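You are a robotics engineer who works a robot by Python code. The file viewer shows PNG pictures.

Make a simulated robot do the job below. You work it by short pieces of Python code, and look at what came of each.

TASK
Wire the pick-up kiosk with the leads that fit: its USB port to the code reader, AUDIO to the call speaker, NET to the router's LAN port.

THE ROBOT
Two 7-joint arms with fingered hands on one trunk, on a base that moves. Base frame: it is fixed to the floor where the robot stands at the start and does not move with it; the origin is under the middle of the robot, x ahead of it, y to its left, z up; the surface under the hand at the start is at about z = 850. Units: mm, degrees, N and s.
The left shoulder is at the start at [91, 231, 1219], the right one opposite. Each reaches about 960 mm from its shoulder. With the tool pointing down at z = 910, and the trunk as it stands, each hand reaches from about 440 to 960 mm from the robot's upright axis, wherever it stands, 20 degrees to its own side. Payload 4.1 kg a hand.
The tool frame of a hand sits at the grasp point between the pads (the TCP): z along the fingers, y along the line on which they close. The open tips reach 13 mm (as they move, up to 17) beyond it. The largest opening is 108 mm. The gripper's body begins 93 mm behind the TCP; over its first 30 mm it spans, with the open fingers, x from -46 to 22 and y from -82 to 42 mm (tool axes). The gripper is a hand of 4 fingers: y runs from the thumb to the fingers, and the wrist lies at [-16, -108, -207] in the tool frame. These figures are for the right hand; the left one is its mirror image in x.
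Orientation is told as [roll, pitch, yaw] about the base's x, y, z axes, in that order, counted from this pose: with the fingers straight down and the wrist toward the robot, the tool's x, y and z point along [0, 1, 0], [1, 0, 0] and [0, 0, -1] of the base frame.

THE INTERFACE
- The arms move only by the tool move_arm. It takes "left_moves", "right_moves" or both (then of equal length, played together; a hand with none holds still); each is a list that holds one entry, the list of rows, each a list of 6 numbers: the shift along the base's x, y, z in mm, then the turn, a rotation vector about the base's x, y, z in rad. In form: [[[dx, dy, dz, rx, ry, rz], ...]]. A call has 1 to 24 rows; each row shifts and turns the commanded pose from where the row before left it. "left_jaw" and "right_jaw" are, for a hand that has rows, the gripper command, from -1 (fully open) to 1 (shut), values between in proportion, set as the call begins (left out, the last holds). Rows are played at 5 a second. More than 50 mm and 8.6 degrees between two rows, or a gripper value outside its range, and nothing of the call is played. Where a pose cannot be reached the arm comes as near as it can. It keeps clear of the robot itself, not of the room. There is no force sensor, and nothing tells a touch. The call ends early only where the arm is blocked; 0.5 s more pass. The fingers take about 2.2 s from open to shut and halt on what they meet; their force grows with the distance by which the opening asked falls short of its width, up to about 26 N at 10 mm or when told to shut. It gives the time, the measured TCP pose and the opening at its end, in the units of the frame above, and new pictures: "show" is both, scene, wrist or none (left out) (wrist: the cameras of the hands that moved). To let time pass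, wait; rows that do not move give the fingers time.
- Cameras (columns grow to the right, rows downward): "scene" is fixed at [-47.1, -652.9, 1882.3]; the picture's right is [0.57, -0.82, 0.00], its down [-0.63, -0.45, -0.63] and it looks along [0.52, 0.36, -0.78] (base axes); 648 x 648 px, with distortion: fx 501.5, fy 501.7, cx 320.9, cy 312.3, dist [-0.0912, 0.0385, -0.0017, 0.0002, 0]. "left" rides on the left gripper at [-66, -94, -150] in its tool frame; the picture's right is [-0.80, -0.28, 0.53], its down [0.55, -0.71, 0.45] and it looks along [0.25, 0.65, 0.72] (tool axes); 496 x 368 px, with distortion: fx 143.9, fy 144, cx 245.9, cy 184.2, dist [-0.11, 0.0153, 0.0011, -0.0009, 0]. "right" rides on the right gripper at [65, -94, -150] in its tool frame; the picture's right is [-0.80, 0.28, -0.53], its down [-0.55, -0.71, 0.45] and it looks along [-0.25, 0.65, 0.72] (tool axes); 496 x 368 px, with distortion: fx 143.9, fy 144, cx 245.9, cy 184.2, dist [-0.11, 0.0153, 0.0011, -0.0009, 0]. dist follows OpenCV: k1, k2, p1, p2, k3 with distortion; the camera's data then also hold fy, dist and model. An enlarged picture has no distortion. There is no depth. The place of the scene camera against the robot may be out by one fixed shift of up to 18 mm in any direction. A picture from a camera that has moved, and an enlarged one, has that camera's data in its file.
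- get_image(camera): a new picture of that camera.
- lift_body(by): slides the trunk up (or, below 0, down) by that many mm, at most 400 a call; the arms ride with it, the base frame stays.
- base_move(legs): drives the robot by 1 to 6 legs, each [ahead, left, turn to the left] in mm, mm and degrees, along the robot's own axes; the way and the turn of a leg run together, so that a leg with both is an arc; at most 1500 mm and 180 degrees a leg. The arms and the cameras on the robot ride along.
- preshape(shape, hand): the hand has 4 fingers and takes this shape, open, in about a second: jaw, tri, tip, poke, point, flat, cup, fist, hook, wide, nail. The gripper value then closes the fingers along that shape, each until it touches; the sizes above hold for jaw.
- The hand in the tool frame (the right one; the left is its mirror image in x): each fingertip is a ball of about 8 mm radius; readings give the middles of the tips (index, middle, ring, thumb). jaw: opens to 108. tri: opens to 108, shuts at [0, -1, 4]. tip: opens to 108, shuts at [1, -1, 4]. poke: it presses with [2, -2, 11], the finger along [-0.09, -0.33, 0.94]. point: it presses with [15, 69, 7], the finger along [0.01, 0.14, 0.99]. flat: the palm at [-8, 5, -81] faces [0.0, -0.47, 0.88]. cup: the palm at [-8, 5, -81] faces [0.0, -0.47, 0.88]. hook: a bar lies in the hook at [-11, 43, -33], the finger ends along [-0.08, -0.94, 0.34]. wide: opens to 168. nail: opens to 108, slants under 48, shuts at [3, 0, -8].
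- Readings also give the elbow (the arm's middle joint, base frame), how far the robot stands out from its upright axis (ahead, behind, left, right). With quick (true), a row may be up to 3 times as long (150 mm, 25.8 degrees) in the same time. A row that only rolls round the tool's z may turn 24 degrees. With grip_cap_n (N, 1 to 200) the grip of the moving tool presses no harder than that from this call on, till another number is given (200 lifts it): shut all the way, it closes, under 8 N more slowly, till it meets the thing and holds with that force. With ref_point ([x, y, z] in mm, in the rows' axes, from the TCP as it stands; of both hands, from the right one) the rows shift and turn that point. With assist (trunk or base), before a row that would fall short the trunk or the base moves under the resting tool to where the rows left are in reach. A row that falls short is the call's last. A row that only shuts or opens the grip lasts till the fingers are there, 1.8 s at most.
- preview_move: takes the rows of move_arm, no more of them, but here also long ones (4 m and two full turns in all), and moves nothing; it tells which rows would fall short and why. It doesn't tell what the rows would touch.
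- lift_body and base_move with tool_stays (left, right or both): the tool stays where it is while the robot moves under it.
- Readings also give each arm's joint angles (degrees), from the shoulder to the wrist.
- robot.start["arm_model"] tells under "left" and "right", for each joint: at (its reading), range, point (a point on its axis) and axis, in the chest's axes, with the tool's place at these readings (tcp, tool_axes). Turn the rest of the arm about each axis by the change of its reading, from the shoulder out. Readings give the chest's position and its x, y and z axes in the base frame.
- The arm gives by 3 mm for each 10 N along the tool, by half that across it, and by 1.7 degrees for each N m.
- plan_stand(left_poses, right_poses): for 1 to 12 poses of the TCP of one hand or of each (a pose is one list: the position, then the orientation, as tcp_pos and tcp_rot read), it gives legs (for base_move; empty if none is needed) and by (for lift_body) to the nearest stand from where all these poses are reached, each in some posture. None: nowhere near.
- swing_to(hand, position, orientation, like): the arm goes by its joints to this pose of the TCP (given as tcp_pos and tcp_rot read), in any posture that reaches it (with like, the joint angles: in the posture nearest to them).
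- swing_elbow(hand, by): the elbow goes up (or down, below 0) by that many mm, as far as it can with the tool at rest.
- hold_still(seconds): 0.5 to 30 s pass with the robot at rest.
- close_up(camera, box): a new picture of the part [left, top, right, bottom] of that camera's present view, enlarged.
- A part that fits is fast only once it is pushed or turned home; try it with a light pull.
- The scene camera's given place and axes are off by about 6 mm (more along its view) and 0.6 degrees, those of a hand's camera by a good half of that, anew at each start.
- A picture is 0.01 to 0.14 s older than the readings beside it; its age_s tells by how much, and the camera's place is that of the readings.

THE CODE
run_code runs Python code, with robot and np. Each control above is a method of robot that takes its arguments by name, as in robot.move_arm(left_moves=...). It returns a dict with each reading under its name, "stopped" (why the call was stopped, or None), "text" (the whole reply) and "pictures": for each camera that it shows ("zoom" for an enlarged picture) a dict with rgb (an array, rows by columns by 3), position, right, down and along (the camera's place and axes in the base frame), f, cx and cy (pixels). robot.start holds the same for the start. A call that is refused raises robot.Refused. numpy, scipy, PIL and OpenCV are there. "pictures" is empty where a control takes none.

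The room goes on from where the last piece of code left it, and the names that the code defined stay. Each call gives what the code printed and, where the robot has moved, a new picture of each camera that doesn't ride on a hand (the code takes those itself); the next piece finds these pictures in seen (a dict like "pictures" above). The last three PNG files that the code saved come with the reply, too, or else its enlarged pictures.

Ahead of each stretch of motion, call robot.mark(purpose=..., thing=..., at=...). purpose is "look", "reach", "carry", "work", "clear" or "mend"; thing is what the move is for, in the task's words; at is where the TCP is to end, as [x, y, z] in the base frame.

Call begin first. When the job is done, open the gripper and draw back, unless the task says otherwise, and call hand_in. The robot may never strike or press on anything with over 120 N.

Request:
begin()

```text
The code runs in /workdir/runs/start0.
time: 0.0
left_tcp_pos: [404.0, 90.8, 1276.3]
left_tcp_rot: [0.0, 0.2, 0.0]
left_width: 107.3
left_shape: jaw
left_fingertips: [[-8.9, 61.6, 4.3], [10.1, 60.9, 3.1], [27.9, 61.5, 0.2], [7.0, -61.3, 2.2]]
left_joint angles: [104.8, 54.3, -40.8, 120.4, -86.5, 115.4, -92.5]
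left_elbow: [392.8, 407.6, 1381.8]
right_tcp_pos: [529.1, -239.6, 1228.8]
right_tcp_rot: [0.0, 0.2, 0.0]
right_width: 107.9
right_shape: jaw
right_fingertips: [[8.3, 61.0, 3.3], [-9.7, 62.0, 4.4], [-27.5, 62.5, 0.4], [-6.1, -60.6, 2.8]]
right_joint angles: [77.5, 71.4, -29.2, 112.3, -99.9, 104.5, -127.4]
right_elbow: [327.6, -530.3, 1276.2]
trunk travel left (down, up): [-700.0, 240.0]
robot x, y, heading: [-0.7, 0.8, 0.0]
stands out: [610.0, 289.0, 483.0, 612.0]
chest position: [4.2, -0.6, 1193.9]
chest axes: [[1.0, 0.0, -0.0037], [0.0, 1.0, 0.0007], [0.0037, -0.0007, 1.0]]
at 0 s; pictures: scene
```

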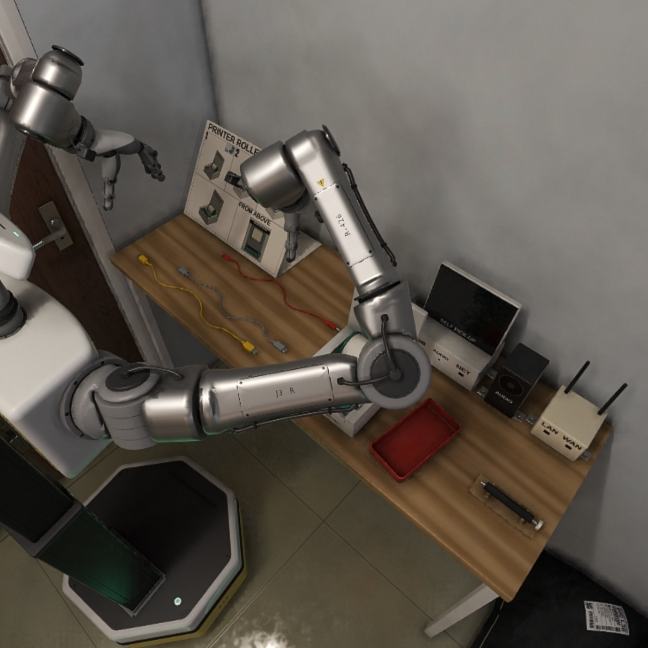

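```python
from PIL import Image
import cv2, json
print(robot.start.keys())
print(robot.start['arm_model'])
def sv(p,name,sc=1):
    im=Image.fromarray(p['rgb'].astype('uint8'))
    if sc!=1: im=im.resize((int(im.width*sc),int(im.height*sc)),Image.LANCZOS)
    im.save(name)
S0=robot.start['pictures']['scene']
print({k:v for k,v in S0.items() if k!='rgb'})
L0=robot.get_image(camera='left'); R0=robot.get_image(camera='right')
print(L0['text'])
L0=L0['pictures']['left'];R0=R0['pictures']['right']
print({k:v for k,v in R0.items() if k!='rgb'})
sv(L0,'l.png',2);sv(R0,'r.png',2)
Z=robot.close_up(camera='scene',box=[120,220,360,400])
print(Z['text'])
Z0=Z['pictures']['zoom']; sv(Z0,'z.png');print({k:v for k,v in Z0.items() if k!='rgb'})
```

```text
dict_keys(['stopped', 'text', 'time', 'left_tcp_pos', 'left_tcp_rot', 'left_width', 'left_shape', 'left_fingertips', 'left_joint angles', 'left_elbow', 'right_tcp_pos', 'right_tcp_rot', 'right_width', 'right_shape', 'right_fingertips', 'right_joint angles', 'right_elbow', 'trunk travel left (down, up)', 'robot x, y, heading', 'stands out', 'chest position', 'chest axes', 'pictures', 'arm_model'])
{'left': {'at': [104.76, 54.33, -40.79, 120.38, -86.49, 115.35, -92.5], 'range': [[-66.0, 170.0], [-23.0, 147.0], [-147.0, 147.0], [2.0, 144.0], [-164.0, 164.0], [-115.0, 115.0], [-172.0, 172.0]], 'point': [[65.6, 166.5, 0.4], [86.5, 232.1, 26.5], [174.9, 291.4, 69.6], [387.0, 406.6, 190.4], [386.7, 313.4, 249.3], [283.7, 107.9, 291.7], [317.1, 107.9, 248.0]], 'axis': [[0.0011, -0.9555, -0.2948], [-0.2582, -0.2851, 0.9231], [-0.7695, -0.517, -0.3749], [0.6109, -0.4247, -0.6681], [0.2286, 0.9026, -0.3648], [0.7939, 0.044, 0.6064], [-0.607, 0.0005, 0.7947]], 'slides': [False, False, False, False, False, False, False], 'tcp': [393.3, 91.6, 85.5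], 'tool_axes': [[0.0, 1.0, -0.0006], [1.0, 0.0, 0.0066], [0.0066, -0.0006, -1.0]]}, 'right': {'at': [77.47, 71.44, -29.2, 112.26, -99.93, 104.51, -127.37], 'range': [[-66.0, 170.0], [-23.0, 147.0], [-147.0, 147.0], [2.0, 144.0], [-164.0, 164.0], [-115.0, 115.0], [-172.0, 172.0]], 'point': [[65.6, -164.8, 0.7], [86.7, -233.4, 17.1], [152.2, -326.7, 31.0], [323.0, -528.8, 84.1], [379.7, -465.2, 154.0], [409.2, -252.9, 247.2], [442.6, -252.9, 203.5]], 'axis': [[-0.0011, -0.9551, 0.2962], [-0.2134, -0.2891, -0.9332], [0.5699, -0.8127, 0.1215], [-0.5887, -0.3005, 0.7504], [0.3148, 0.7698, 0.5552], [-0.6319, 0.6065, -0.4826], [0.6068, -0.0003, -0.7949]], 'slides': [False, False, False, False, False, False, False], 'tcp': [518.7, -236.8, 40.9], 'tool_axes': [[-0.0003, 1.0, -0.0006], [1.0, 0.0003, 0.0063], [0.0063, -0.0006, -1.0]]}}
{'position': array([ -47.1, -652.9, 1882.3]), 'right': array([ 0.5747, -0.8183,  0.    ]), 'down': array([-0.6343, -0.4455, -0.6318]), 'along': array([ 0.517 ,  0.3631, -0.7751]), 'f': 501.5, 'cx': 320.9, 'cy': 312.3, 'fy': 501.7, 'dist': array([-0.0912,  0.0385, -0.0017,  0.0002,  0.    ]), 'model': 'radial', 'age_s': 0.129}
taken
{'position': array([ 436.4, -174. , 1380.4]), 'right': array([ 0.2827, -0.798 ,  0.5323]), 'down': array([-0.7069, -0.5484, -0.4467]), 'along': array([ 0.6483, -0.25  , -0.7191]), 'f': 143.9, 'cx': 245.9, 'cy': 184.2, 'fy': 144.0, 'dist': array([-0.11  ,  0.0153,  0.0011, -0.0009,  0.    ]), 'model': 'radial', 'age_s': 0.116}
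2.66 times; it has an f, cx and cy of its own
{'position': array([ -47.1, -652.9, 1882.3]), 'right': array([ 0.5747, -0.8183,  0.    ]), 'down': array([-0.6343, -0.4455, -0.6318]), 'along': array([ 0.517 ,  0.3631, -0.7751]), 'f': 1333.7, 'cx': 543.6, 'cy': 329.6, 'age_s': 0.129}
at 0 s; pictures: l.png, r.png, z.png
```

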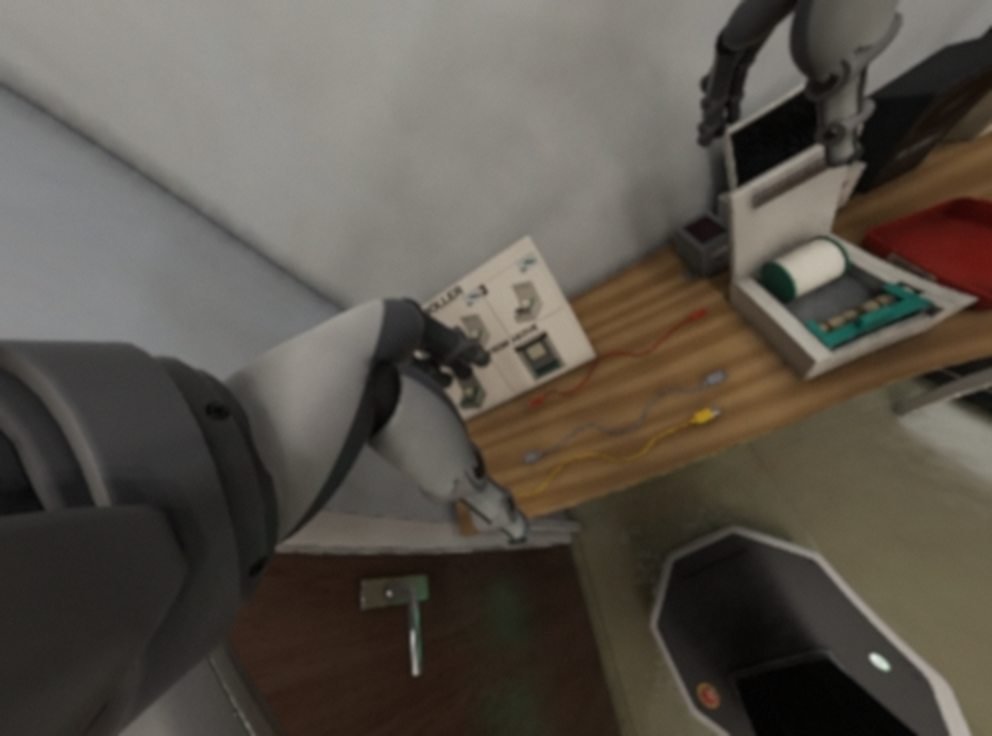

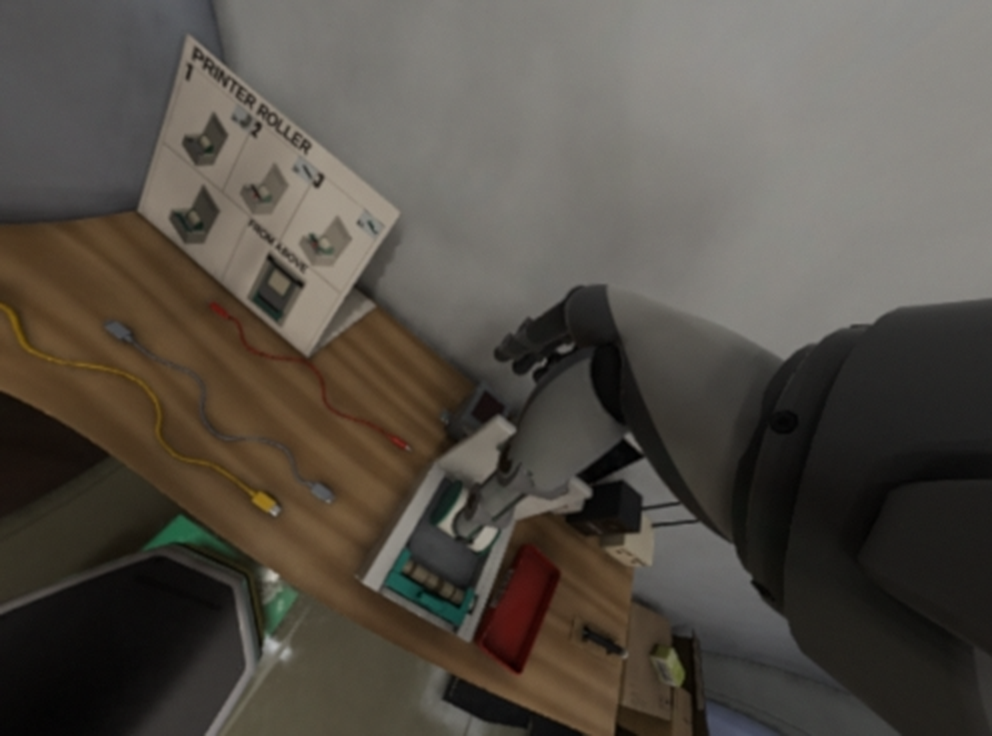

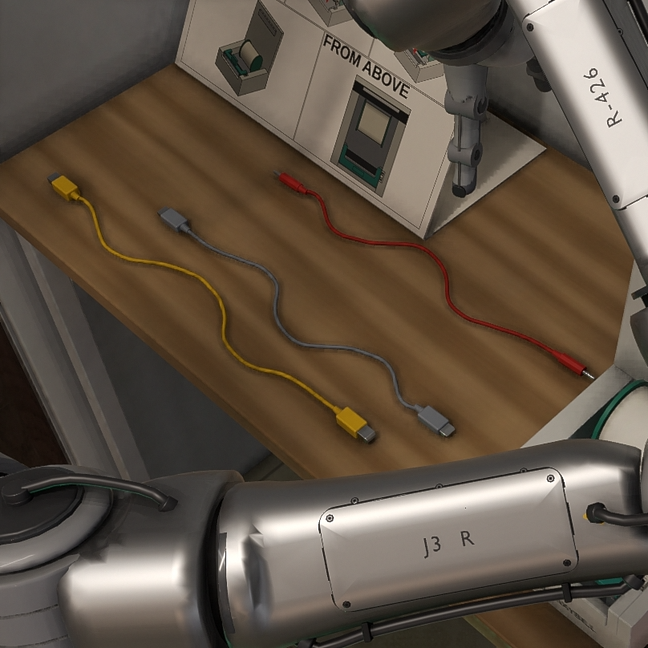

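```python
def zoom(cam,box,name=None):
    r=robot.close_up(camera=cam,box=box); p=r['pictures']['zoom']
    if name: sv(p,name)
    return p
Za=zoom('scene',[125,235,245,300],'a.png')
Zb=zoom('scene',[230,300,350,370],'b.png')
Zc=zoom('scene',[400,255,640,480],'c.png')
```

```text
at 0 s; pictures: a.png, b.png, c.png
```

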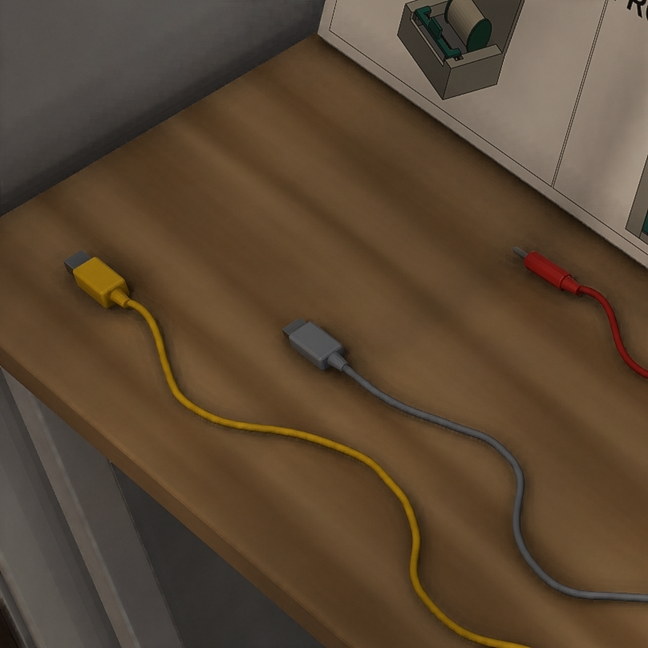

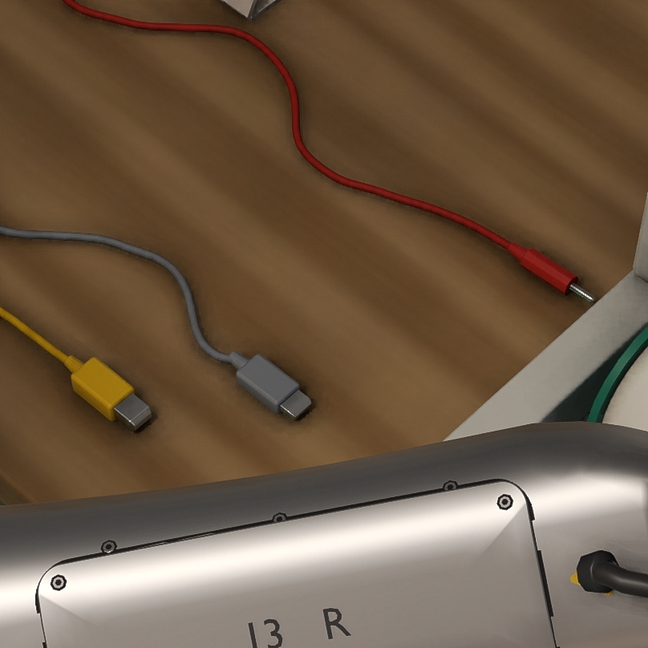

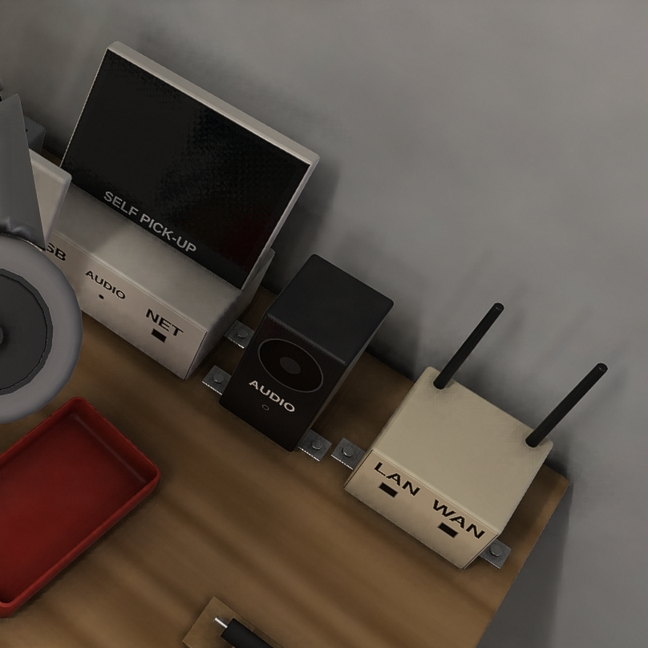

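```python
Za=zoom('scene',[235,325,295,365],'a.png')
Zb=zoom('scene',[410,330,490,410],'b.png')
Zc=zoom('scene',[490,380,600,470],'c.png')
for z in (Za,Zb,Zc): print(z['f'],z['cx'],z['cy'],z['rgb'].shape)
```

```text
5385.6 926.2 -28.6 (648, 648, 3)
3959.1 -705.5 -137.7 (648, 648, 3)
2763.9 -943.5 -315.5 (648, 648, 3)
at 0 s; pictures: a.png, b.png, c.png
```

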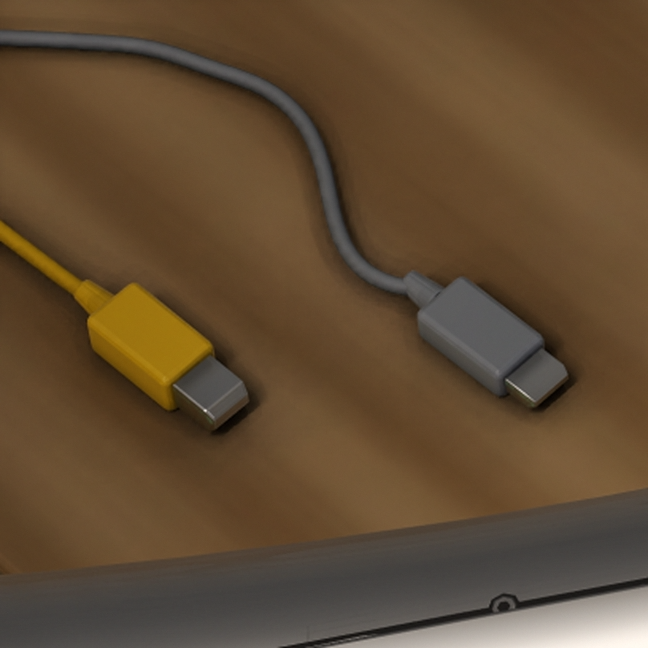

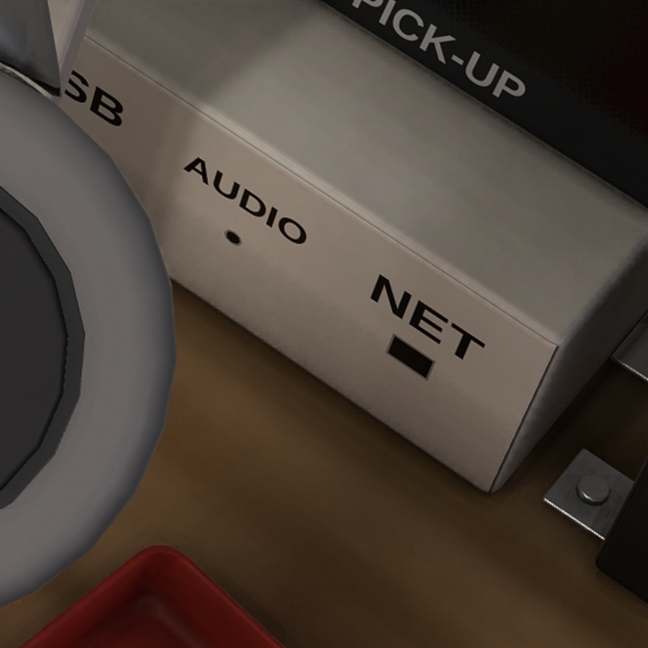

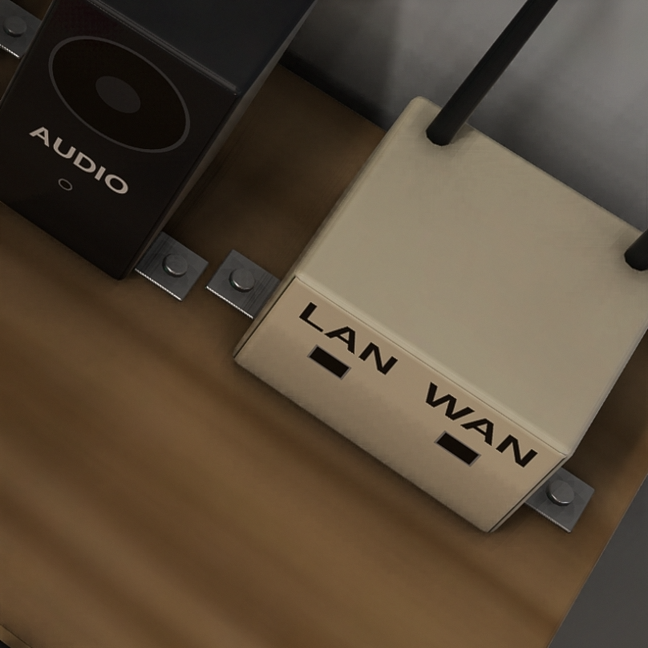

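```python
from scipy.spatial.transform import Rotation as Rot
np.set_printoptions(precision=2,suppress=True,linewidth=160)
def ray(p,u,v):
    if 'dist' in p and p['dist'] is not None:
        K=np.array([[p['f'],0,p['cx']],[0,p.get('fy',p['f']),p['cy']],[0,0,1]])
        xy=cv2.undistortPointsIter(np.array([[[u,v]]],float),K,np.array(p['dist'],float),None,None,(cv2.TERM_CRITERIA_COUNT|cv2.TERM_CRITERIA_EPS,100,1e-9))[0,0]
    else: xy=np.array([(u-p['cx'])/p['f'],(v-p['cy'])/p['f']])
    d=xy[0]*np.array(p['right'])+xy[1]*np.array(p['down'])+np.array(p['along'])
    return np.array(p['position'],float),d/np.linalg.norm(d)
def onp(p,u,v,val,ax=2):
    o,d=ray(p,u,v); return o+d*(val-o[ax])/d[ax]
def proj(p,X):
    X=np.atleast_2d(np.array(X,float))-p['position']
    c=np.stack([X@p['right'],X@p['down'],X@p['along']],1)
    x=c[:,0]/c[:,2];y=c[:,1]/c[:,2]
    if 'dist' in p and p['dist'] is not None:
        k1,k2,p1,p2,k3=p['dist'];r2=x*x+y*y;k=1+k1*r2+k2*r2**2+k3*r2**3
        x,y=x*k+2*p1*x*y+p2*(r2+2*x*x),y*k+p1*(r2+2*y*y)+2*p2*x*y
    return np.stack([p['f']*x+p['cx'],p.get('fy',p['f'])*y+p['cy']],1)
def tri(obs):
    A=np.zeros((3,3));b=np.zeros(3);rs=[]
    for p,u,v in obs:
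        o,d=ray(p,u,v);M=np.eye(3)-np.outer(d,d);A+=M;b+=M@o;rs.append((o,M))
    X=np.linalg.solve(A,b);return X,[round(float(np.linalg.norm(M@(X-o))),1) for o,M in rs]
for n,uv in dict(tabL=(110,257),tabLb=(184,213),tabR=(510,602),tabRb=(614,425),y1=(143,260),y2=(248,347),g1=(183,271),g2=(279,346),r1=(226,257),r2=(333,326),trayA=(428,402),trayB=(461,432),trayC=(401,482),trayD=(370,450),prnF=(352,437),sign1=(183,213),sign2=(278,278),sign3=(321,244)).items():
    print(n,onp(S0,*uv,850))
print('kiosk br',onp(Zb,492,492,850),onp(Zb,172,278,850))
print('spk',onp(Zc,120,279,850),onp(Zc,0,200,850))
print('router',onp(Zc,235,360,850),onp(Zc,490,533,850))
print('tri y2',tri([(S0,248,347),(L0,704/2,416/2),(R0,263/2,502/2)]))
print('tri g2',tri([(S0,279,346),(L0,712/2,379/2),(R0,320/2,491/2)]))
print('tri g1',tri([(S0,183,271),(L0,532/2,457/2),(R0,119/2,331/2)]))
print('tri r1',tri([(S0,226,257),(L0,538/2,401/2),(R0,219/2,311/2)]))
a=zoom('right',[190,170,330,310],'a.png')
b=zoom('left',[320,70,460,210],'b.png')
c=zoom('scene',[290,260,440,440],'c.png')
```

```text
tabL [454.27 464.57 850.  ]
tabLb [724.72 424.88 850.  ]
tabR [ 275.3  -854.67  850.  ]
tabRb [ 754.7 -915.5  850. ]
y1 [502.76 372.34 850.  ]
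y2 [443.52 -83.83 850.  ]
g1 [538.92 242.04 850.  ]
g2 [ 491.07 -145.86  850.  ]
r1 [652.51 178.3  850.  ]
r2 [ 621.95 -221.43  850.  ]
trayA [ 564.04 -528.97  850.  ]
trayB [ 538.25 -626.37  850.  ]
trayC [ 361.29 -571.94  850.  ]
trayD [ 385.4  -480.23  850.  ]
prnF [ 388.79 -431.14  850.  ]
sign1 [722.89 427.56 850.  ]
sign2 [673.91   1.05 850.  ]
sign3 [857.17 -18.17 850.  ]
kiosk br [ 648.43 -600.16  850.  ] [ 661.73 -487.33  850.  ]
spk [ 634.72 -706.83  850.  ] [ 640.62 -652.13  850.  ]
router [ 627.05 -758.07  850.  ] [ 613.73 -863.9   850.  ]
tri y2 (array([ 442.52, -104.98,  872.44]), [13.1, 2.0, 11.4])
tri g2 (array([ 490.79, -161.56,  867.59]), [11.3, 2.6, 11.3])
tri g1 (array([538.26, 212.2 , 867.65]), [16.5, 5.6, 11.4])
tri r1 (array([641.09, 140.97, 880.61]), [15.5, 1.0, 14.7])
at 0 s; pictures: a.png, b.png, c.png
```

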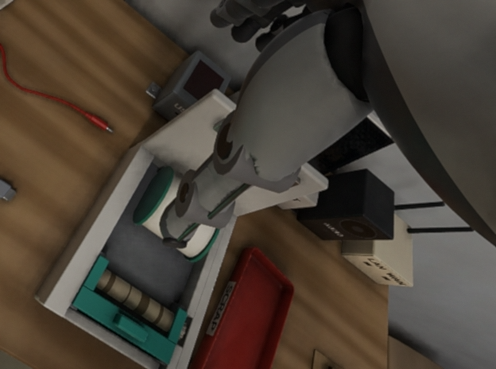

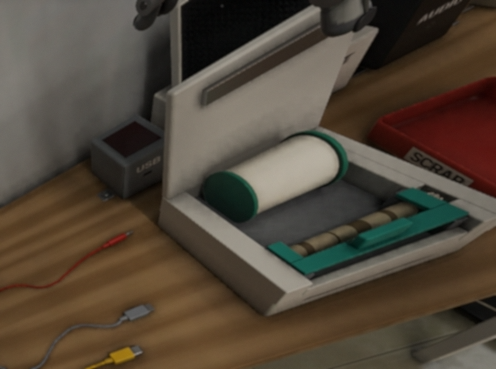

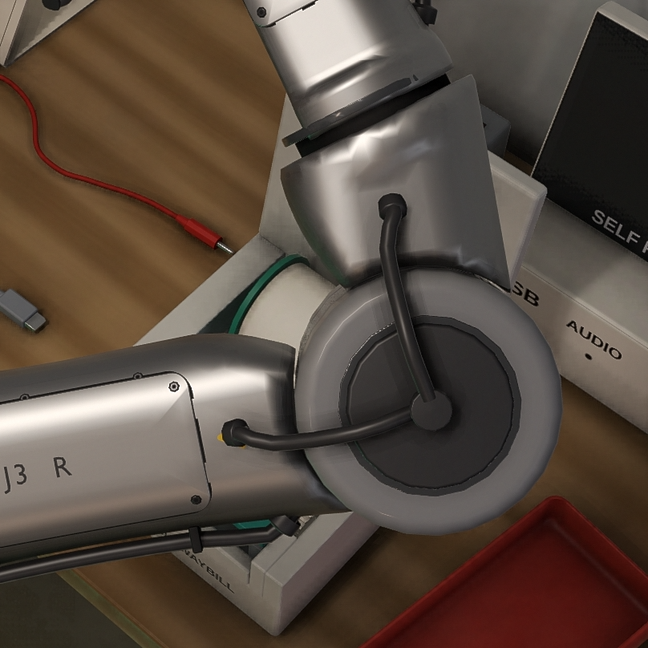

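```python
La=zoom('left',[325,85,405,145],'a.png')
Ra=zoom('right',[205,180,285,240],'b.png')
Sa=zoom('scene',[70,110,190,230],'c.png')
```

```text
at 0 s; pictures: a.png, b.png, c.png
```

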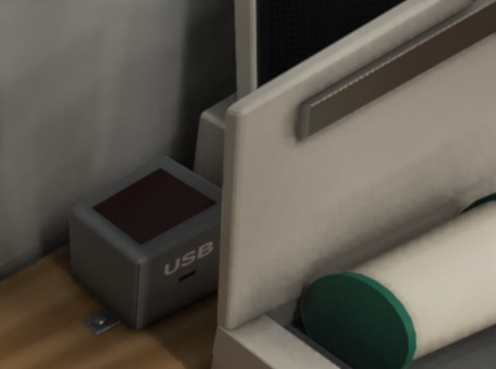

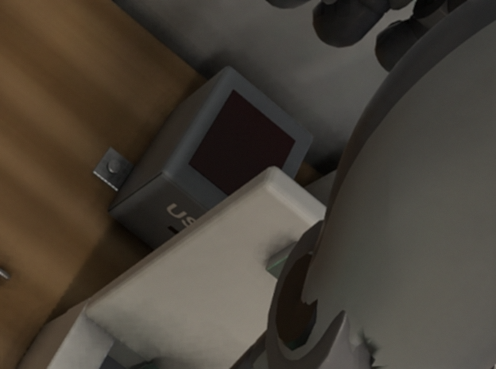

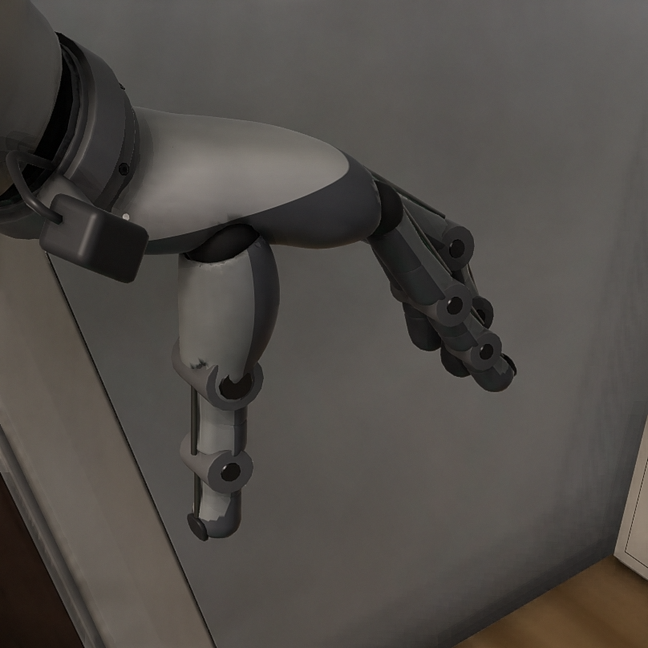

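```python
Lb=zoom('left',[250,140,380,260],'a.png')
Rb=zoom('right',[40,140,220,275],'b.png')
Sb=zoom('scene',[100,200,360,380],'c.png')
```

```text
at 0 s; pictures: a.png, b.png, c.png
```

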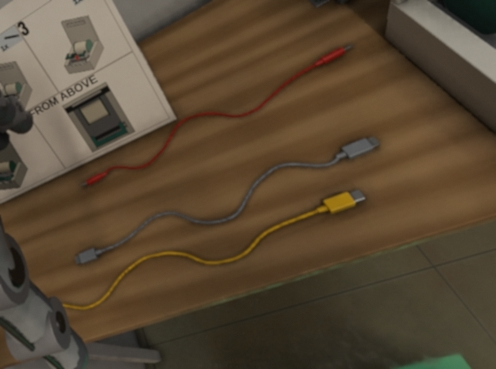

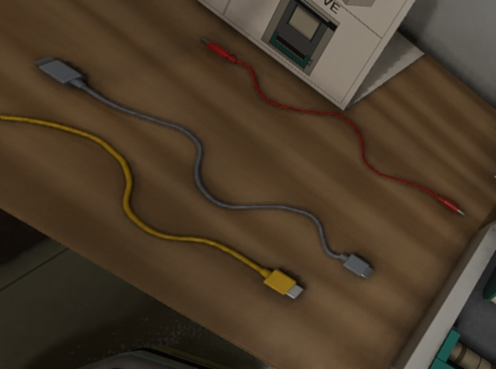

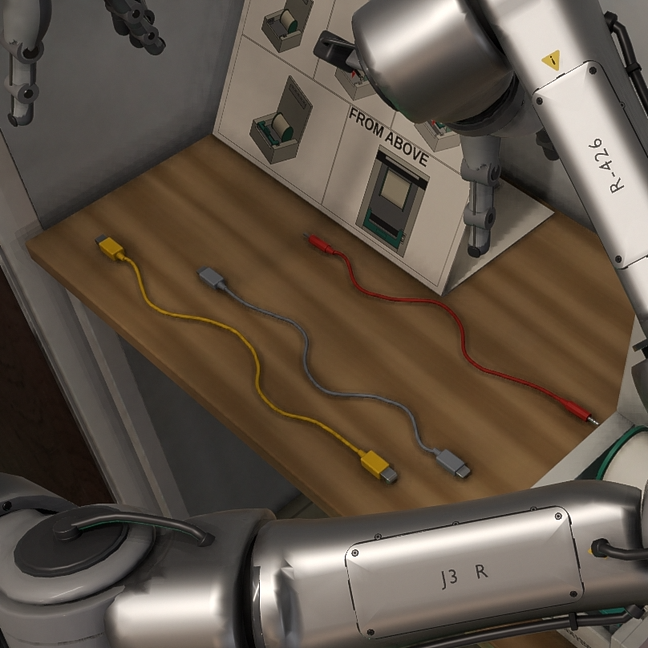

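```python
from scipy.optimize import least_squares
R0m=np.array([[0,1,0],[1,0,0],[0,0,-1.]]).T
def Rtool(rot): return Rot.from_euler('xyz',rot,degrees=True).as_matrix()@R0m
def rot_of(R): return Rot.from_matrix(R@R0m.T).as_euler('xyz',degrees=True)
ST=robot.start
def tips(st,h): return np.array(st[h+'_tcp_pos'])+np.array(st[h+'_fingertips'])@Rtool(st[h+'_tcp_rot']).T
CAL={'scene':np.zeros(6),'left':np.zeros(6),'right':np.zeros(6)}
def cor(p,cal=None):
    c=(cal or CAL)[p['cam']]
    A=np.stack([p['right'],p['down'],p['along']],1)
    u,s,vt=np.linalg.svd(A);A=u@vt
    A2=A@Rot.from_rotvec(np.radians(c[3:])).as_matrix()
    q=dict(p);q['position']=np.array(p['position'])+A@c[:3];q['right'],q['down'],q['along']=A2.T
    return q
for p in (S0,Z0,Za,Zb,Zc,Sa,Sb,c): p['cam']='scene'
for p in (L0,La,Lb,b): p['cam']='left'
for p in (R0,Ra,Rb,a): p['cam']='right'
Ra0,La0,Sc0=a,b,c
OBS={ # name: list of (pic,u,v)
'y2':[(Sb,375,462),(Lb,339,201),(Rb,279,283)],
'g2':[(Sb,450,460),(Lb,355,148),(Rb,356,264)],
'g1':[(Sb,211,277),(Lb,88,255),(Rb,62,71)],
'r1':[(Sb,319,243),(Lb,96,179),(Rb,220,50)],
'r2':[(Sb,577,410),(Lb,334,55),(Rb,449,204)],
'r2tip':[(Sb,599,424),(Lb,353,46),(Rb,464,214)],
'signC':[(Sb,443,294),(Lb,176,121),(Rb,343,110)],
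'signB':[(Sb,554,212),(Rb,425,53)],
'lidTL':[(La,233,112),(Ra,272,172)],
'lidBL':[(La,229,328),(Ra,85,303),(Sc0,261,234)],
'rdBolt':[(La,101,322),(Ra,114,166)],
'rdFTL':[(La,139,260),(Ra,164,174)],
'rdFBL':[(La,136,329),(Ra,110,212)],
'rdWinFL':[(La,141,244),(Ra,188,163)],
'rdWinBL':[(La,93,207),(Ra,234,90)],
'rdWinBR':[(La,162,166),(Ra,296,140)],
'lidTR':[(La0,377,29),(Ra0,326,183),(Sc0,545,185)],
'signTL':[(S0,207,121),(R0,189/2,35/2)],
'signBL':[(S0,184,213),(R0,139/2,211/2)],
'signTR':[(L0,528/2,237/2),(R0,400/2,214/2)],
'LAN':[(Zc,329,362),(Ra0,370,261)],
}
tl=tips(ST,'left');tr=tips(ST,'right');print(tl,tr)
KNOWN=[(tl[3],Sa,222,518),(tl[0],Sa,490,371),(tr[3],Sb,479,244)]
for X,p,u,v in KNOWN: print(proj(p,X),u,v)
print(proj(L0,tl)*2,proj(R0,tr)*2, proj(L0,tr)*2)
def ang_res(q,X,u,v):
    o,d=ray(q,u,v);w=X-o;r=np.linalg.norm(w);return np.cross(d,w/r),r
def ba(OBS,KNOWN,zfix={},verbose=True):
    names=list(OBS)
    X0=[tri([(cor(p),u,v) for p,u,v in OBS[n]])[0] for n in names]
    def f(x):
        cal={'scene':x[:6],'left':x[6:12],'right':x[12:18]}
        res=[x[:3]/11,x[3:6]/0.5,x[6:9]/2.5,x[9:12]/0.3,x[12:15]/2.5,x[15:18]/0.3]
        cache={}
        def C(p):
            if id(p) not in cache: cache[id(p)]=cor(p,cal)
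            return cache[id(p)]
        for i,n in enumerate(names):
            X=x[18+3*i:21+3*i]
            for p,u,v in OBS[n]:
                e,r=ang_res(C(p),X,u,v);res.append(e/np.hypot(1.2/p['f'],0.6/r))
            if n in zfix: res.append([(X[2]-zfix[n][0])/zfix[n][1]])
        for X,p,u,v in KNOWN:
            e,r=ang_res(C(p),X,u,v);res.append(e/np.hypot(1.2/p['f'],1.2/r))
        return np.concatenate(res)
    x0=np.concatenate([CAL['scene'],CAL['left'],CAL['right']]+X0)
    s=least_squares(f,x0,loss='soft_l1',f_scale=1.5,x_scale='jac');x=s.x
    CAL.update({'scene':x[:6],'left':x[6:12],'right':x[12:18]})
    P={n:x[18+3*i:21+3*i] for i,n in enumerate(names)}
    if verbose:
        print(CAL,s.cost)
        for n in names: print(n,P[n],tri([(cor(p),u,v) for p,u,v in OBS[n]])[1])
    return P
P=ba(OBS,KNOWN)
```

```text
[[ 465.58   81.9  1271.79]
 [ 464.89  100.9  1272.99]
 [ 465.5   118.7  1275.89]
 [ 342.69   97.8  1274.31]] [[ 590.09 -231.3  1225.29]
 [ 591.08 -249.3  1224.18]
 [ 591.6  -267.1  1228.18]
 [ 468.49 -245.7  1226.21]]
[[265.19 532.12]] 222 518
[[540.56 387.72]] 490 371
[[502.81 254.25]] 479 244
[[480.32 355.89]
 [461.03 369.07]
 [441.86 378.98]
 [513.84 526.05]] [[500.23 358.28]
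 [517.47 370.55]
 [537.46 379.9 ]
 [462.38 527.53]] [[706.72 135.53]
 [719.7  126.85]
 [733.12 113.32]
 [842.99 150.18]]
{'scene': array([ 4.93, 11.99, -6.59,  0.23,  0.79,  0.19]), 'left': array([-1.92, -0.87, -1.27, -0.06,  0.04, -0.11]), 'right': array([-1.48,  1.23,  0.26, -0.13, -0.18, -0.01])} 65.07576160909731
y2 [ 449.51 -110.47  857.82] [0.4, 1.7, 1.6]
g2 [ 497.9  -169.49  852.6 ] [0.2, 1.3, 1.4]
g1 [546.56 214.63 854.64] [1.1, 0.8, 0.9]
r1 [658.05 148.04 856.73] [0.2, 1.6, 1.8]
r2 [ 625.72 -240.66  854.07] [0.7, 1.4, 1.9]
r2tip [ 625.12 -268.98  850.55] [0.6, 0.7, 0.4]
signC [680.74 -17.13 846.82] [3.1, 2.7, 0.5]
signB [866.03 -47.29 852.7 ] [1.1, 1.1]
lidTL [ 638.34 -310.72 1078.55] [0.4, 0.4]
lidBL [ 606.38 -301.89  918.5 ] [1.2, 2.0, 1.5]
rdBolt [ 731.68 -301.63  840.69] [0.5, 0.5]
rdFTL [ 697.21 -310.63  928.89] [1.6, 1.6]
rdFBL [ 699.64 -312.21  842.89] [0.8, 0.8]
rdWinFL [ 711.71 -322.14  929.56] [0.5, 0.5]
rdWinBL [ 780.48 -333.29  927.92] [0.4, 0.4]
rdWinBR [ 770.91 -387.35  931.48] [0.1, 0.1]
lidTR [ 608.72 -481.33 1088.27] [36.4, 17.0, 20.2]
signTL [ 872.75  366.17 1117.13] [2.1, 2.1]
signBL [739.26 402.24 846.46] [0.4, 0.4]
signTR [ 832.47  -37.28 1106.81] [0.5, 0.5]
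LAN [ 622.6  -808.68  889.95] [3.7, 3.7]
at 0 s; pictures: none, as the robot has not moved
```

```python
OBS['lidTR']=[(Ra0,326,183),(Sc0,545,185)]
OBS['WAN']=[(Zc,458,448),(Ra0,387,272)]
del OBS['WAN']
P=ba(OBS,KNOWN)
TH=np.radians(-7.2)
def frame():
    global U,V,Zv,MT
    U=np.array([np.cos(TH),np.sin(TH),0]);V=np.array([-np.sin(TH),np.cos(TH),0]);Zv=np.array([0,0,1.]);MT=np.stack([U,V,Zv],1)
frame()
def T(X): return np.array(X)@MT
def B(X): return MT@np.array(X,float)
def onu(p,u,v,val):
    o,d=ray(p,u,v);return o+d*(val-o@U)/(d@U)
for n in P: print(n,T(P[n]))
ZT=846
for n,(p,u,v) in dict(kBR=(Zb,492,492),kB2=(Zb,172,278),spkBR=(Zc,120,279),spkB2=(Zc,0,200),rtBL=(Zc,235,360),rtBR=(Zc,490,533),tabL=(S0,110,257),tabR=(S0,510,602),tabRb=(S0,614,425),prnF=(S0,352,437)).items():
    print(n,T(onp(cor(p),u,v,ZT)))
uk=T(onp(cor(Zb),492,492,ZT))[0]
for n,(u,v) in dict(NET=(410,357),AUD=(233,238),SB=(95,100),kTR=(556,346),kT=(88,36)).items(): print(n,T(onu(cor(Zb),u,v,uk)))
print('spk',T(onu(cor(Zc),65,185,T(onp(cor(Zc),120,279,ZT))[0])))
print('lan',T(onu(cor(Zc),329,362,T(onp(cor(Zc),235,360,ZT))[0])))
print('reader',T(onu(cor(La),187,275,T(P['rdFTL'])[0])))
```

```text
{'scene': array([ 5.16,  9.48, -8.1 ,  0.09,  0.8 ,  0.15]), 'left': array([-0.9 , -0.39, -0.88, -0.03, -0.02, -0.02]), 'right': array([-1.46,  1.23,  0.21, -0.19, -0.17, -0.03])} 18.49913925273942
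y2 [ 449.44 -110.43  856.27] [0.5, 1.8, 1.9]
g2 [ 497.88 -169.59  851.07] [0.3, 1.4, 1.7]
g1 [546.81 215.41 852.53] [1.3, 1.0, 0.8]
r1 [658.4  148.49 854.79] [0.5, 1.3, 1.8]
r2 [ 625.91 -240.96  852.54] [0.5, 1.2, 1.6]
r2tip [ 625.32 -269.34  849.03] [1.0, 1.1, 0.8]
signC [681.05 -17.04 845.01] [3.1, 2.6, 0.6]
signB [866.15 -47.58 851.32] [1.2, 1.2]
lidTL [ 639.84 -312.41 1075.52] [0.7, 0.7]
lidBL [ 606.33 -302.36  917.38] [1.1, 1.8, 1.1]
rdBolt [ 733.35 -303.07  836.5 ] [0.5, 0.5]
rdFTL [ 698.7  -312.1   925.31] [1.5, 1.5]
rdFBL [ 701.17 -313.74  838.59] [0.8, 0.8]
rdWinFL [ 713.42 -323.8   925.75] [0.4, 0.4]
rdWinBL [ 782.55 -334.99  924.24] [0.2, 0.2]
rdWinBR [ 773.57 -389.9   926.97] [0.2, 0.2]
lidTR [ 609.58 -481.92 1089.77] [2.2, 2.2]
signTL [ 871.17  364.53 1117.1 ] [2.4, 2.4]
signBL [740.69 404.86 842.4 ] [0.7, 0.7]
signTR [ 832.13  -37.65 1106.31] [0.7, 0.7]
LAN [ 622.81 -810.03  890.16] [3.2, 3.2]
y2 [459.74 -53.23 856.27]
g2 [ 515.21 -105.85  851.07]
g1 [515.5  282.24 852.53]
r1 [634.6  229.84 854.79]
r2 [ 651.17 -160.61  852.54]
r2tip [ 654.15 -188.84  849.03]
signC [677.82  68.46 845.01]
signB [865.28  61.35 851.32]
lidTL [ 673.95 -229.75 1075.52]
lidBL [ 639.44 -223.98  917.38]
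rdBolt [ 765.55 -208.76  836.5 ]
rdFTL [ 732.31 -222.07  925.31]
rdFBL [ 734.96 -223.39  838.59]
rdWinFL [ 748.38 -231.83  925.75]
rdWinBL [ 818.36 -234.27  924.24]
rdWinBR [ 816.33 -289.87  926.97]
lidTR [ 665.18 -401.72 1089.77]
signTL [ 818.62  470.84 1117.1 ]
signBL [684.11 494.5  842.4 ]
signTR [ 830.29   66.94 1106.31]
LAN [ 719.43 -725.58  890.16]
kBR [ 727.51 -538.64  846.  ]
kB2 [ 727.37 -424.24  846.  ]
spkBR [ 726.51 -647.06  846.  ]
spkB2 [ 725.89 -591.57  846.  ]
rtBL [ 724.93 -699.31  846.  ]
rtBR [ 724.22 -807.03  846.  ]
tabL [407.07 496.15 846.  ]
tabR [ 382.88 -836.53  846.  ]
tabRb [ 872.63 -842.71  846.  ]
prnF [ 446.78 -400.04  846.  ]
NET [ 727.51 -500.85  881.37]
AUD [ 727.51 -438.41  882.29]
SB [ 727.51 -383.83  903.14]
kTR [ 727.51 -537.24  925.94]
kT [ 727.51 -376.16  928.89]
spk [ 726.51 -610.46  880.78]
lan [ 724.93 -726.05  881.62]
reader [ 732.31 -260.09  879.43]
at 0 s; pictures: none, as the robot has not moved
```

```python
def zoomc(cam,box,name=None,sc=1):
    p=zoom(cam,box);p['cam']=cam
    if name: sv(p,name,sc)
    return p
Y2=zoomc('scene',[234,333,264,363],'a.png')
G2=zoomc('scene',[265,331,295,361],'b.png')
Rd2=zoomc('scene',[316,310,346,340],'c.png')
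print(Y2['f'],G2['f'],Rd2['f'])
```

```text
7251.9 7251.9 7251.9
at 0 s; pictures: a.png, b.png, c.png
```

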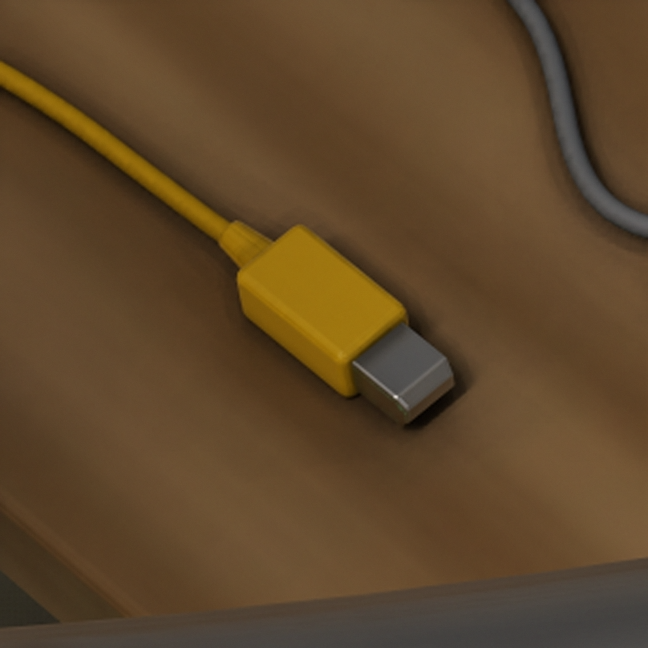

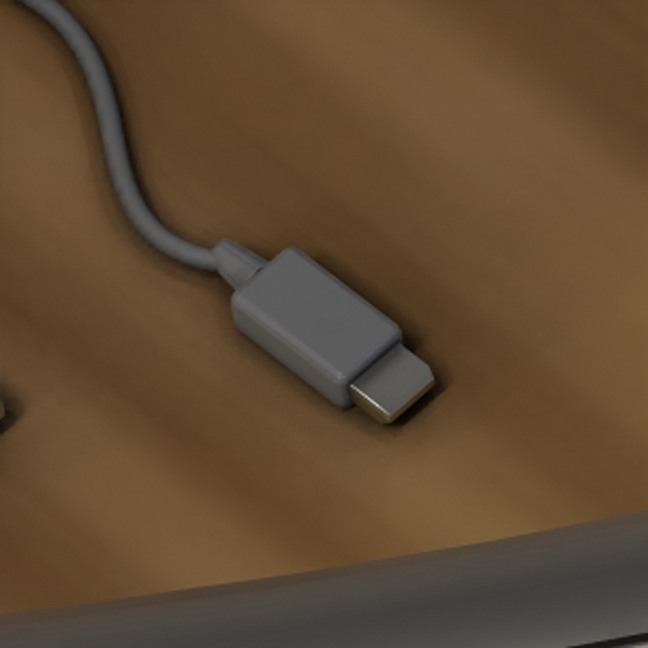

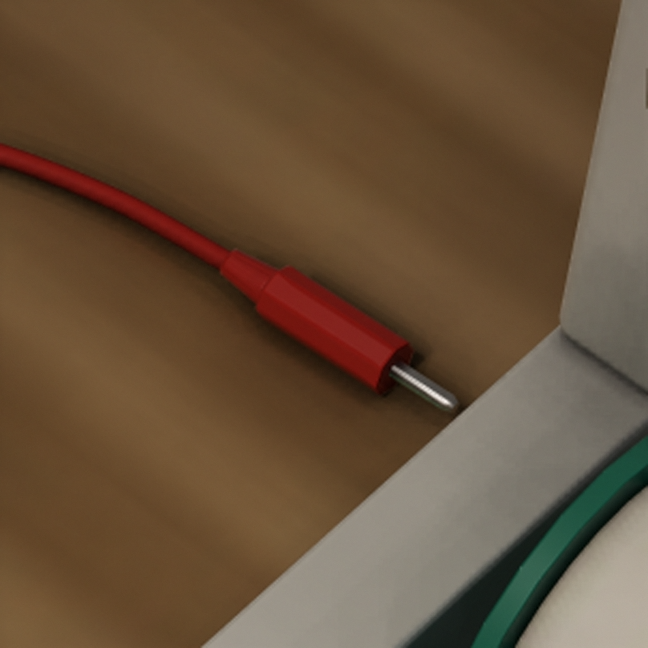

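```python
Y1=zoomc('scene',[130,245,160,275],'a.png')
G1=zoomc('scene',[169,257,199,287],'b.png')
Rd1=zoomc('scene',[213,243,243,273],'c.png')
```

```text
at 0 s; pictures: a.png, b.png, c.png
```

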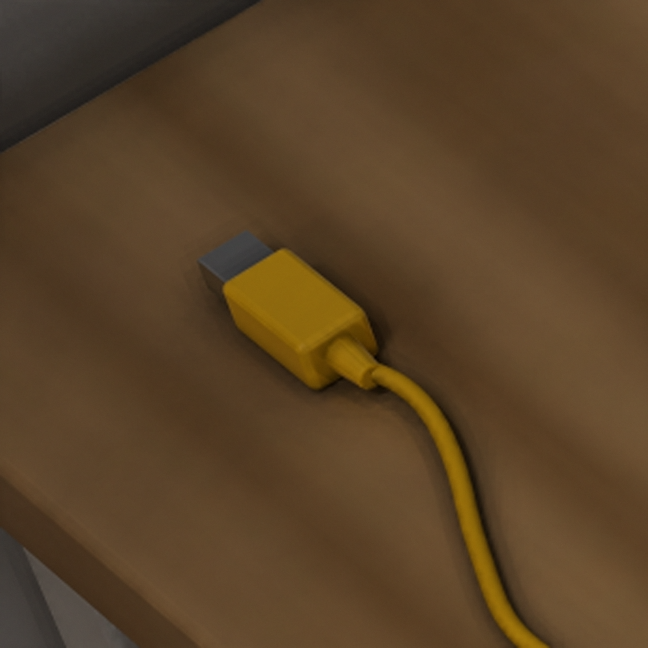

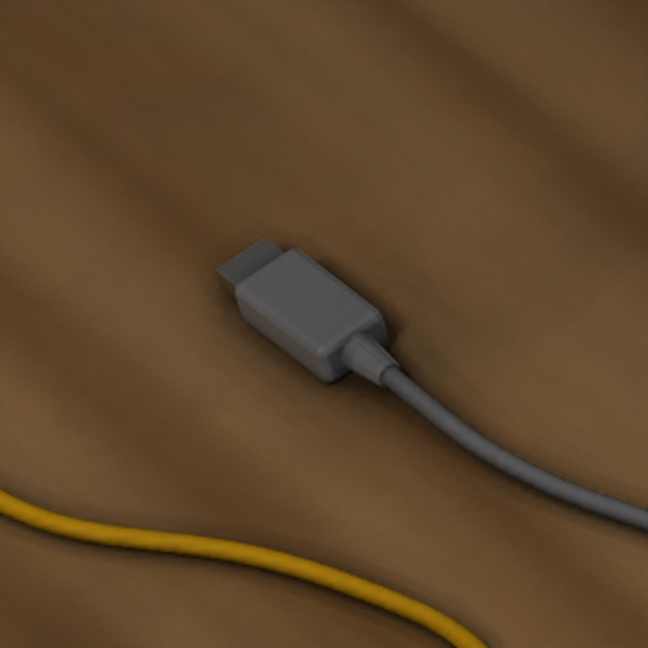

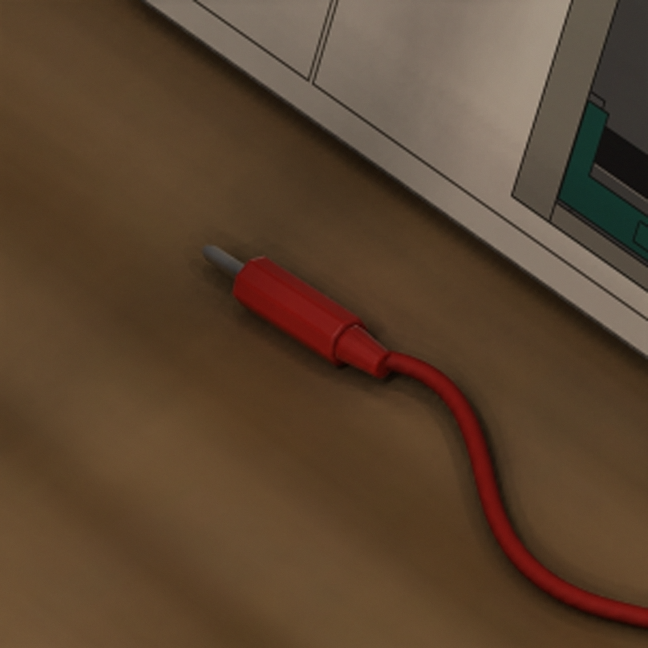

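```python
def pts(p,l,z): return np.array([T(onp(cor(p),u,v,z)) for u,v in l])
def hgt(p,top,bot,zb):
    Xb=onp(cor(p),*bot,zb);o,d=ray(cor(p),*top)
    t=((Xb-o)[:2]@d[:2])/(d[:2]@d[:2]);return (o+t*d)[2]-zb
print('h y',hgt(Y2,(343,361),(346,398),ZT),hgt(Y1,(303,352),(317,390),ZT),'h g',hgt(G2,(341,378),(344,409),ZT),hgt(G1,(320,352),(330,383),ZT))
for n,p,l,z in [('y2',Y2,[(236,274),(301,222),(409,309),(343,362)],ZT+14),('y1',Y1,[(303,353),(368,314),(285,246),(221,286)],ZT+14),('g2',G2,[(231,293),(293,245),(404,329),(341,379)],ZT+11),('g1',G1,[(320,353),(384,314),(297,247),(234,287)],ZT+11)]:
    q=pts(p,l,z);ax=(q[2]+q[3]-q[0]-q[1])/2
    print(n,q.mean(0),'L',np.linalg.norm(ax),'W',np.linalg.norm(q[1]-q[0]),np.linalg.norm(q[2]-q[3]),'head',np.degrees(np.arctan2(ax[1],ax[0])))
q=pts(Y2,[(353,362),(402,323),(447,359),(397,398)],ZT+11);print('y tongue',q,np.linalg.norm(q[1]-q[0]),np.linalg.norm(q[3]-q[0]))
q=pts(G2,[(350,383),(400,344),(429,366),(384,409),(393,417),(435,380)],ZT+8);print('g tongue',q,np.linalg.norm(q[1]-q[0]),np.linalg.norm(q[3]-q[0]))
print('r2',pts(Rd2,[(224,259),(272,288),(394,369),(458,408)],ZT+5),pts(Rd2,[(325,288),(300,340)],ZT+5))
print('r1',pts(Rd1,[(386,364),(348,344),(248,277),(205,249)],ZT+5))
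ycab=[(123,257),(135,275),(143,297),(157,311),(190,318),(225,327),(247,345),(257,370),(260,392),(275,408),(310,421),(340,438),(362,453)]
gcab=[(226,289),(250,305),(285,317),(303,333),(306,360),(312,382),(335,395),(375,398),(402,407),(414,425),(422,443),(436,451)]
rcab=[(337,253),(347,260),(355,282),(370,294),(400,299),(432,300),(455,315),(462,340),(467,360),(485,372),(520,382),(562,402)]
for cb in (ycab,gcab,rcab):
    q=pts(Sb,cb,ZT+2);print(np.linalg.norm(np.diff(q,axis=0),axis=1).sum(),q[0],q[-1])
print('tray',pts(S0,[(428,399),(461,431),(401,482),(370,448)],ZT+25))
print('roller',pts(S0,[(481,474),(540,520),(526,540),(468,491)],ZT))
```

```text
h y 10.961279489813023 10.63127833086719 h g 9.345637881861421 8.815449526355678
y2 [458.78 -55.23 860.  ] L 27.278947504110246 W 15.097657967503604 15.219256762047921 head -90.60432878719114
y1 [464.28 402.37 860.  ] L 27.964604392253044 W 15.139925729548716 15.294386557930467 head 89.26381963325305
g2 [ 513.07 -108.97  857.  ] L 26.90834621648141 W 14.528316503782861 14.81378956624312 head -90.10665079044077
g1 [513.96 278.79 857.  ] L 26.820398251861214 W 15.000212170973803 15.137572058341023 head 89.90089020100768
y tongue [[453.42 -68.23 857.  ]
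 [464.68 -68.53 857.  ]
 [464.64 -79.75 857.  ]
 [453.3  -79.28 857.  ]] 11.271356557268732 11.047044964470336
g tongue [[ 507.48 -122.23  854.  ]
 [ 519.14 -122.89  854.  ]
 [ 519.16 -129.85  854.  ]
 [ 507.51 -130.38  854.  ]
 [ 507.35 -132.7   854.  ]
 [ 517.74 -132.67  854.  ]] 11.67742082775589 8.155888244532532
r2 [[ 650.79 -136.82  851.  ]
 [ 651.6  -147.69  851.  ]
 [ 652.37 -176.07  851.  ]
 [ 653.36 -190.26  851.  ]] [[ 658.02 -154.8   851.  ]
 [ 646.03 -159.25  851.  ]]
r1 [[637.68 207.76 851.  ]
 [636.37 217.64 851.  ]
 [635.65 246.98 851.  ]
 [635.18 259.57 851.  ]]
442.9505063477607 [467.74 388.89 848.  ] [462.13 -30.14 848.  ]
372.78170766893317 [516.09 258.15 848.  ] [515.22 -85.2  848.  ]
380.383036070151 [641.39 207.16 848.  ] [ 651.42 -139.54  848.  ]
tray [[ 626.1  -477.36  871.  ]
 [ 607.69 -578.49  871.  ]
 [ 426.01 -546.72  871.  ]
 [ 442.66 -451.77  871.  ]]
roller [[ 563.85 -663.87  846.  ]
 [ 558.62 -808.42  846.  ]
 [ 503.89 -805.22  846.  ]
 [ 513.24 -662.34  846.  ]]
at 0 s; pictures: none, as the robot has not moved
```

```python
robot.mark(purpose='reach',thing='plug of the USB lead',at=[498,-170,852])
r=robot.preshape(shape='nail',hand='right');print(r['text'])
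ST1=r
a1=zoomc('left',[330,0,470,100],'a.png',1.5)
a2=zoomc('right',[190,110,400,300],'b.png',1.5)
```

```text
time: 0.9
left_tcp_pos: [404.3, 91.0, 1276.1]
left_tcp_rot: [0.1, 0.2, 0.0]
left_width: 107.3
left_shape: jaw
left_fingertips: [[-8.9, 61.6, 4.3], [10.1, 60.9, 3.1], [27.9, 61.5, 0.2], [7.0, -61.3, 2.2]]
left_joint angles: [104.7, 54.3, -40.8, 120.3, -86.5, 115.4, -92.6]
left_elbow: [392.8, 407.6, 1381.8]
right_tcp_pos: [529.2, -239.4, 1229.0]
right_tcp_rot: [0.1, 0.2, 0.0]
right_width: 100.1
right_shape: nail
right_fingertips: [[0.3, 61.1, 2.6], [-10.0, -3.9, -45.5], [-27.5, -8.4, -57.3], [-6.1, -60.6, 2.8]]
right_joint angles: [77.5, 71.4, -29.2, 112.2, -99.9, 104.5, -127.4]
right_elbow: [328.4, -530.1, 1276.2]
trunk travel left (down, up): [-700.0, 240.0]
robot x, y, heading: [-0.7, 0.8, 0.0]
stands out: [598.0, 289.0, 483.0, 612.0]
chest position: [4.2, -0.6, 1193.9]
chest axes: [[1.0, 0.0, -0.0037], [0.0, 1.0, 0.0007], [0.0037, -0.0007, 1.0]]
at 1 s; pictures: scene, a.png, b.png
```

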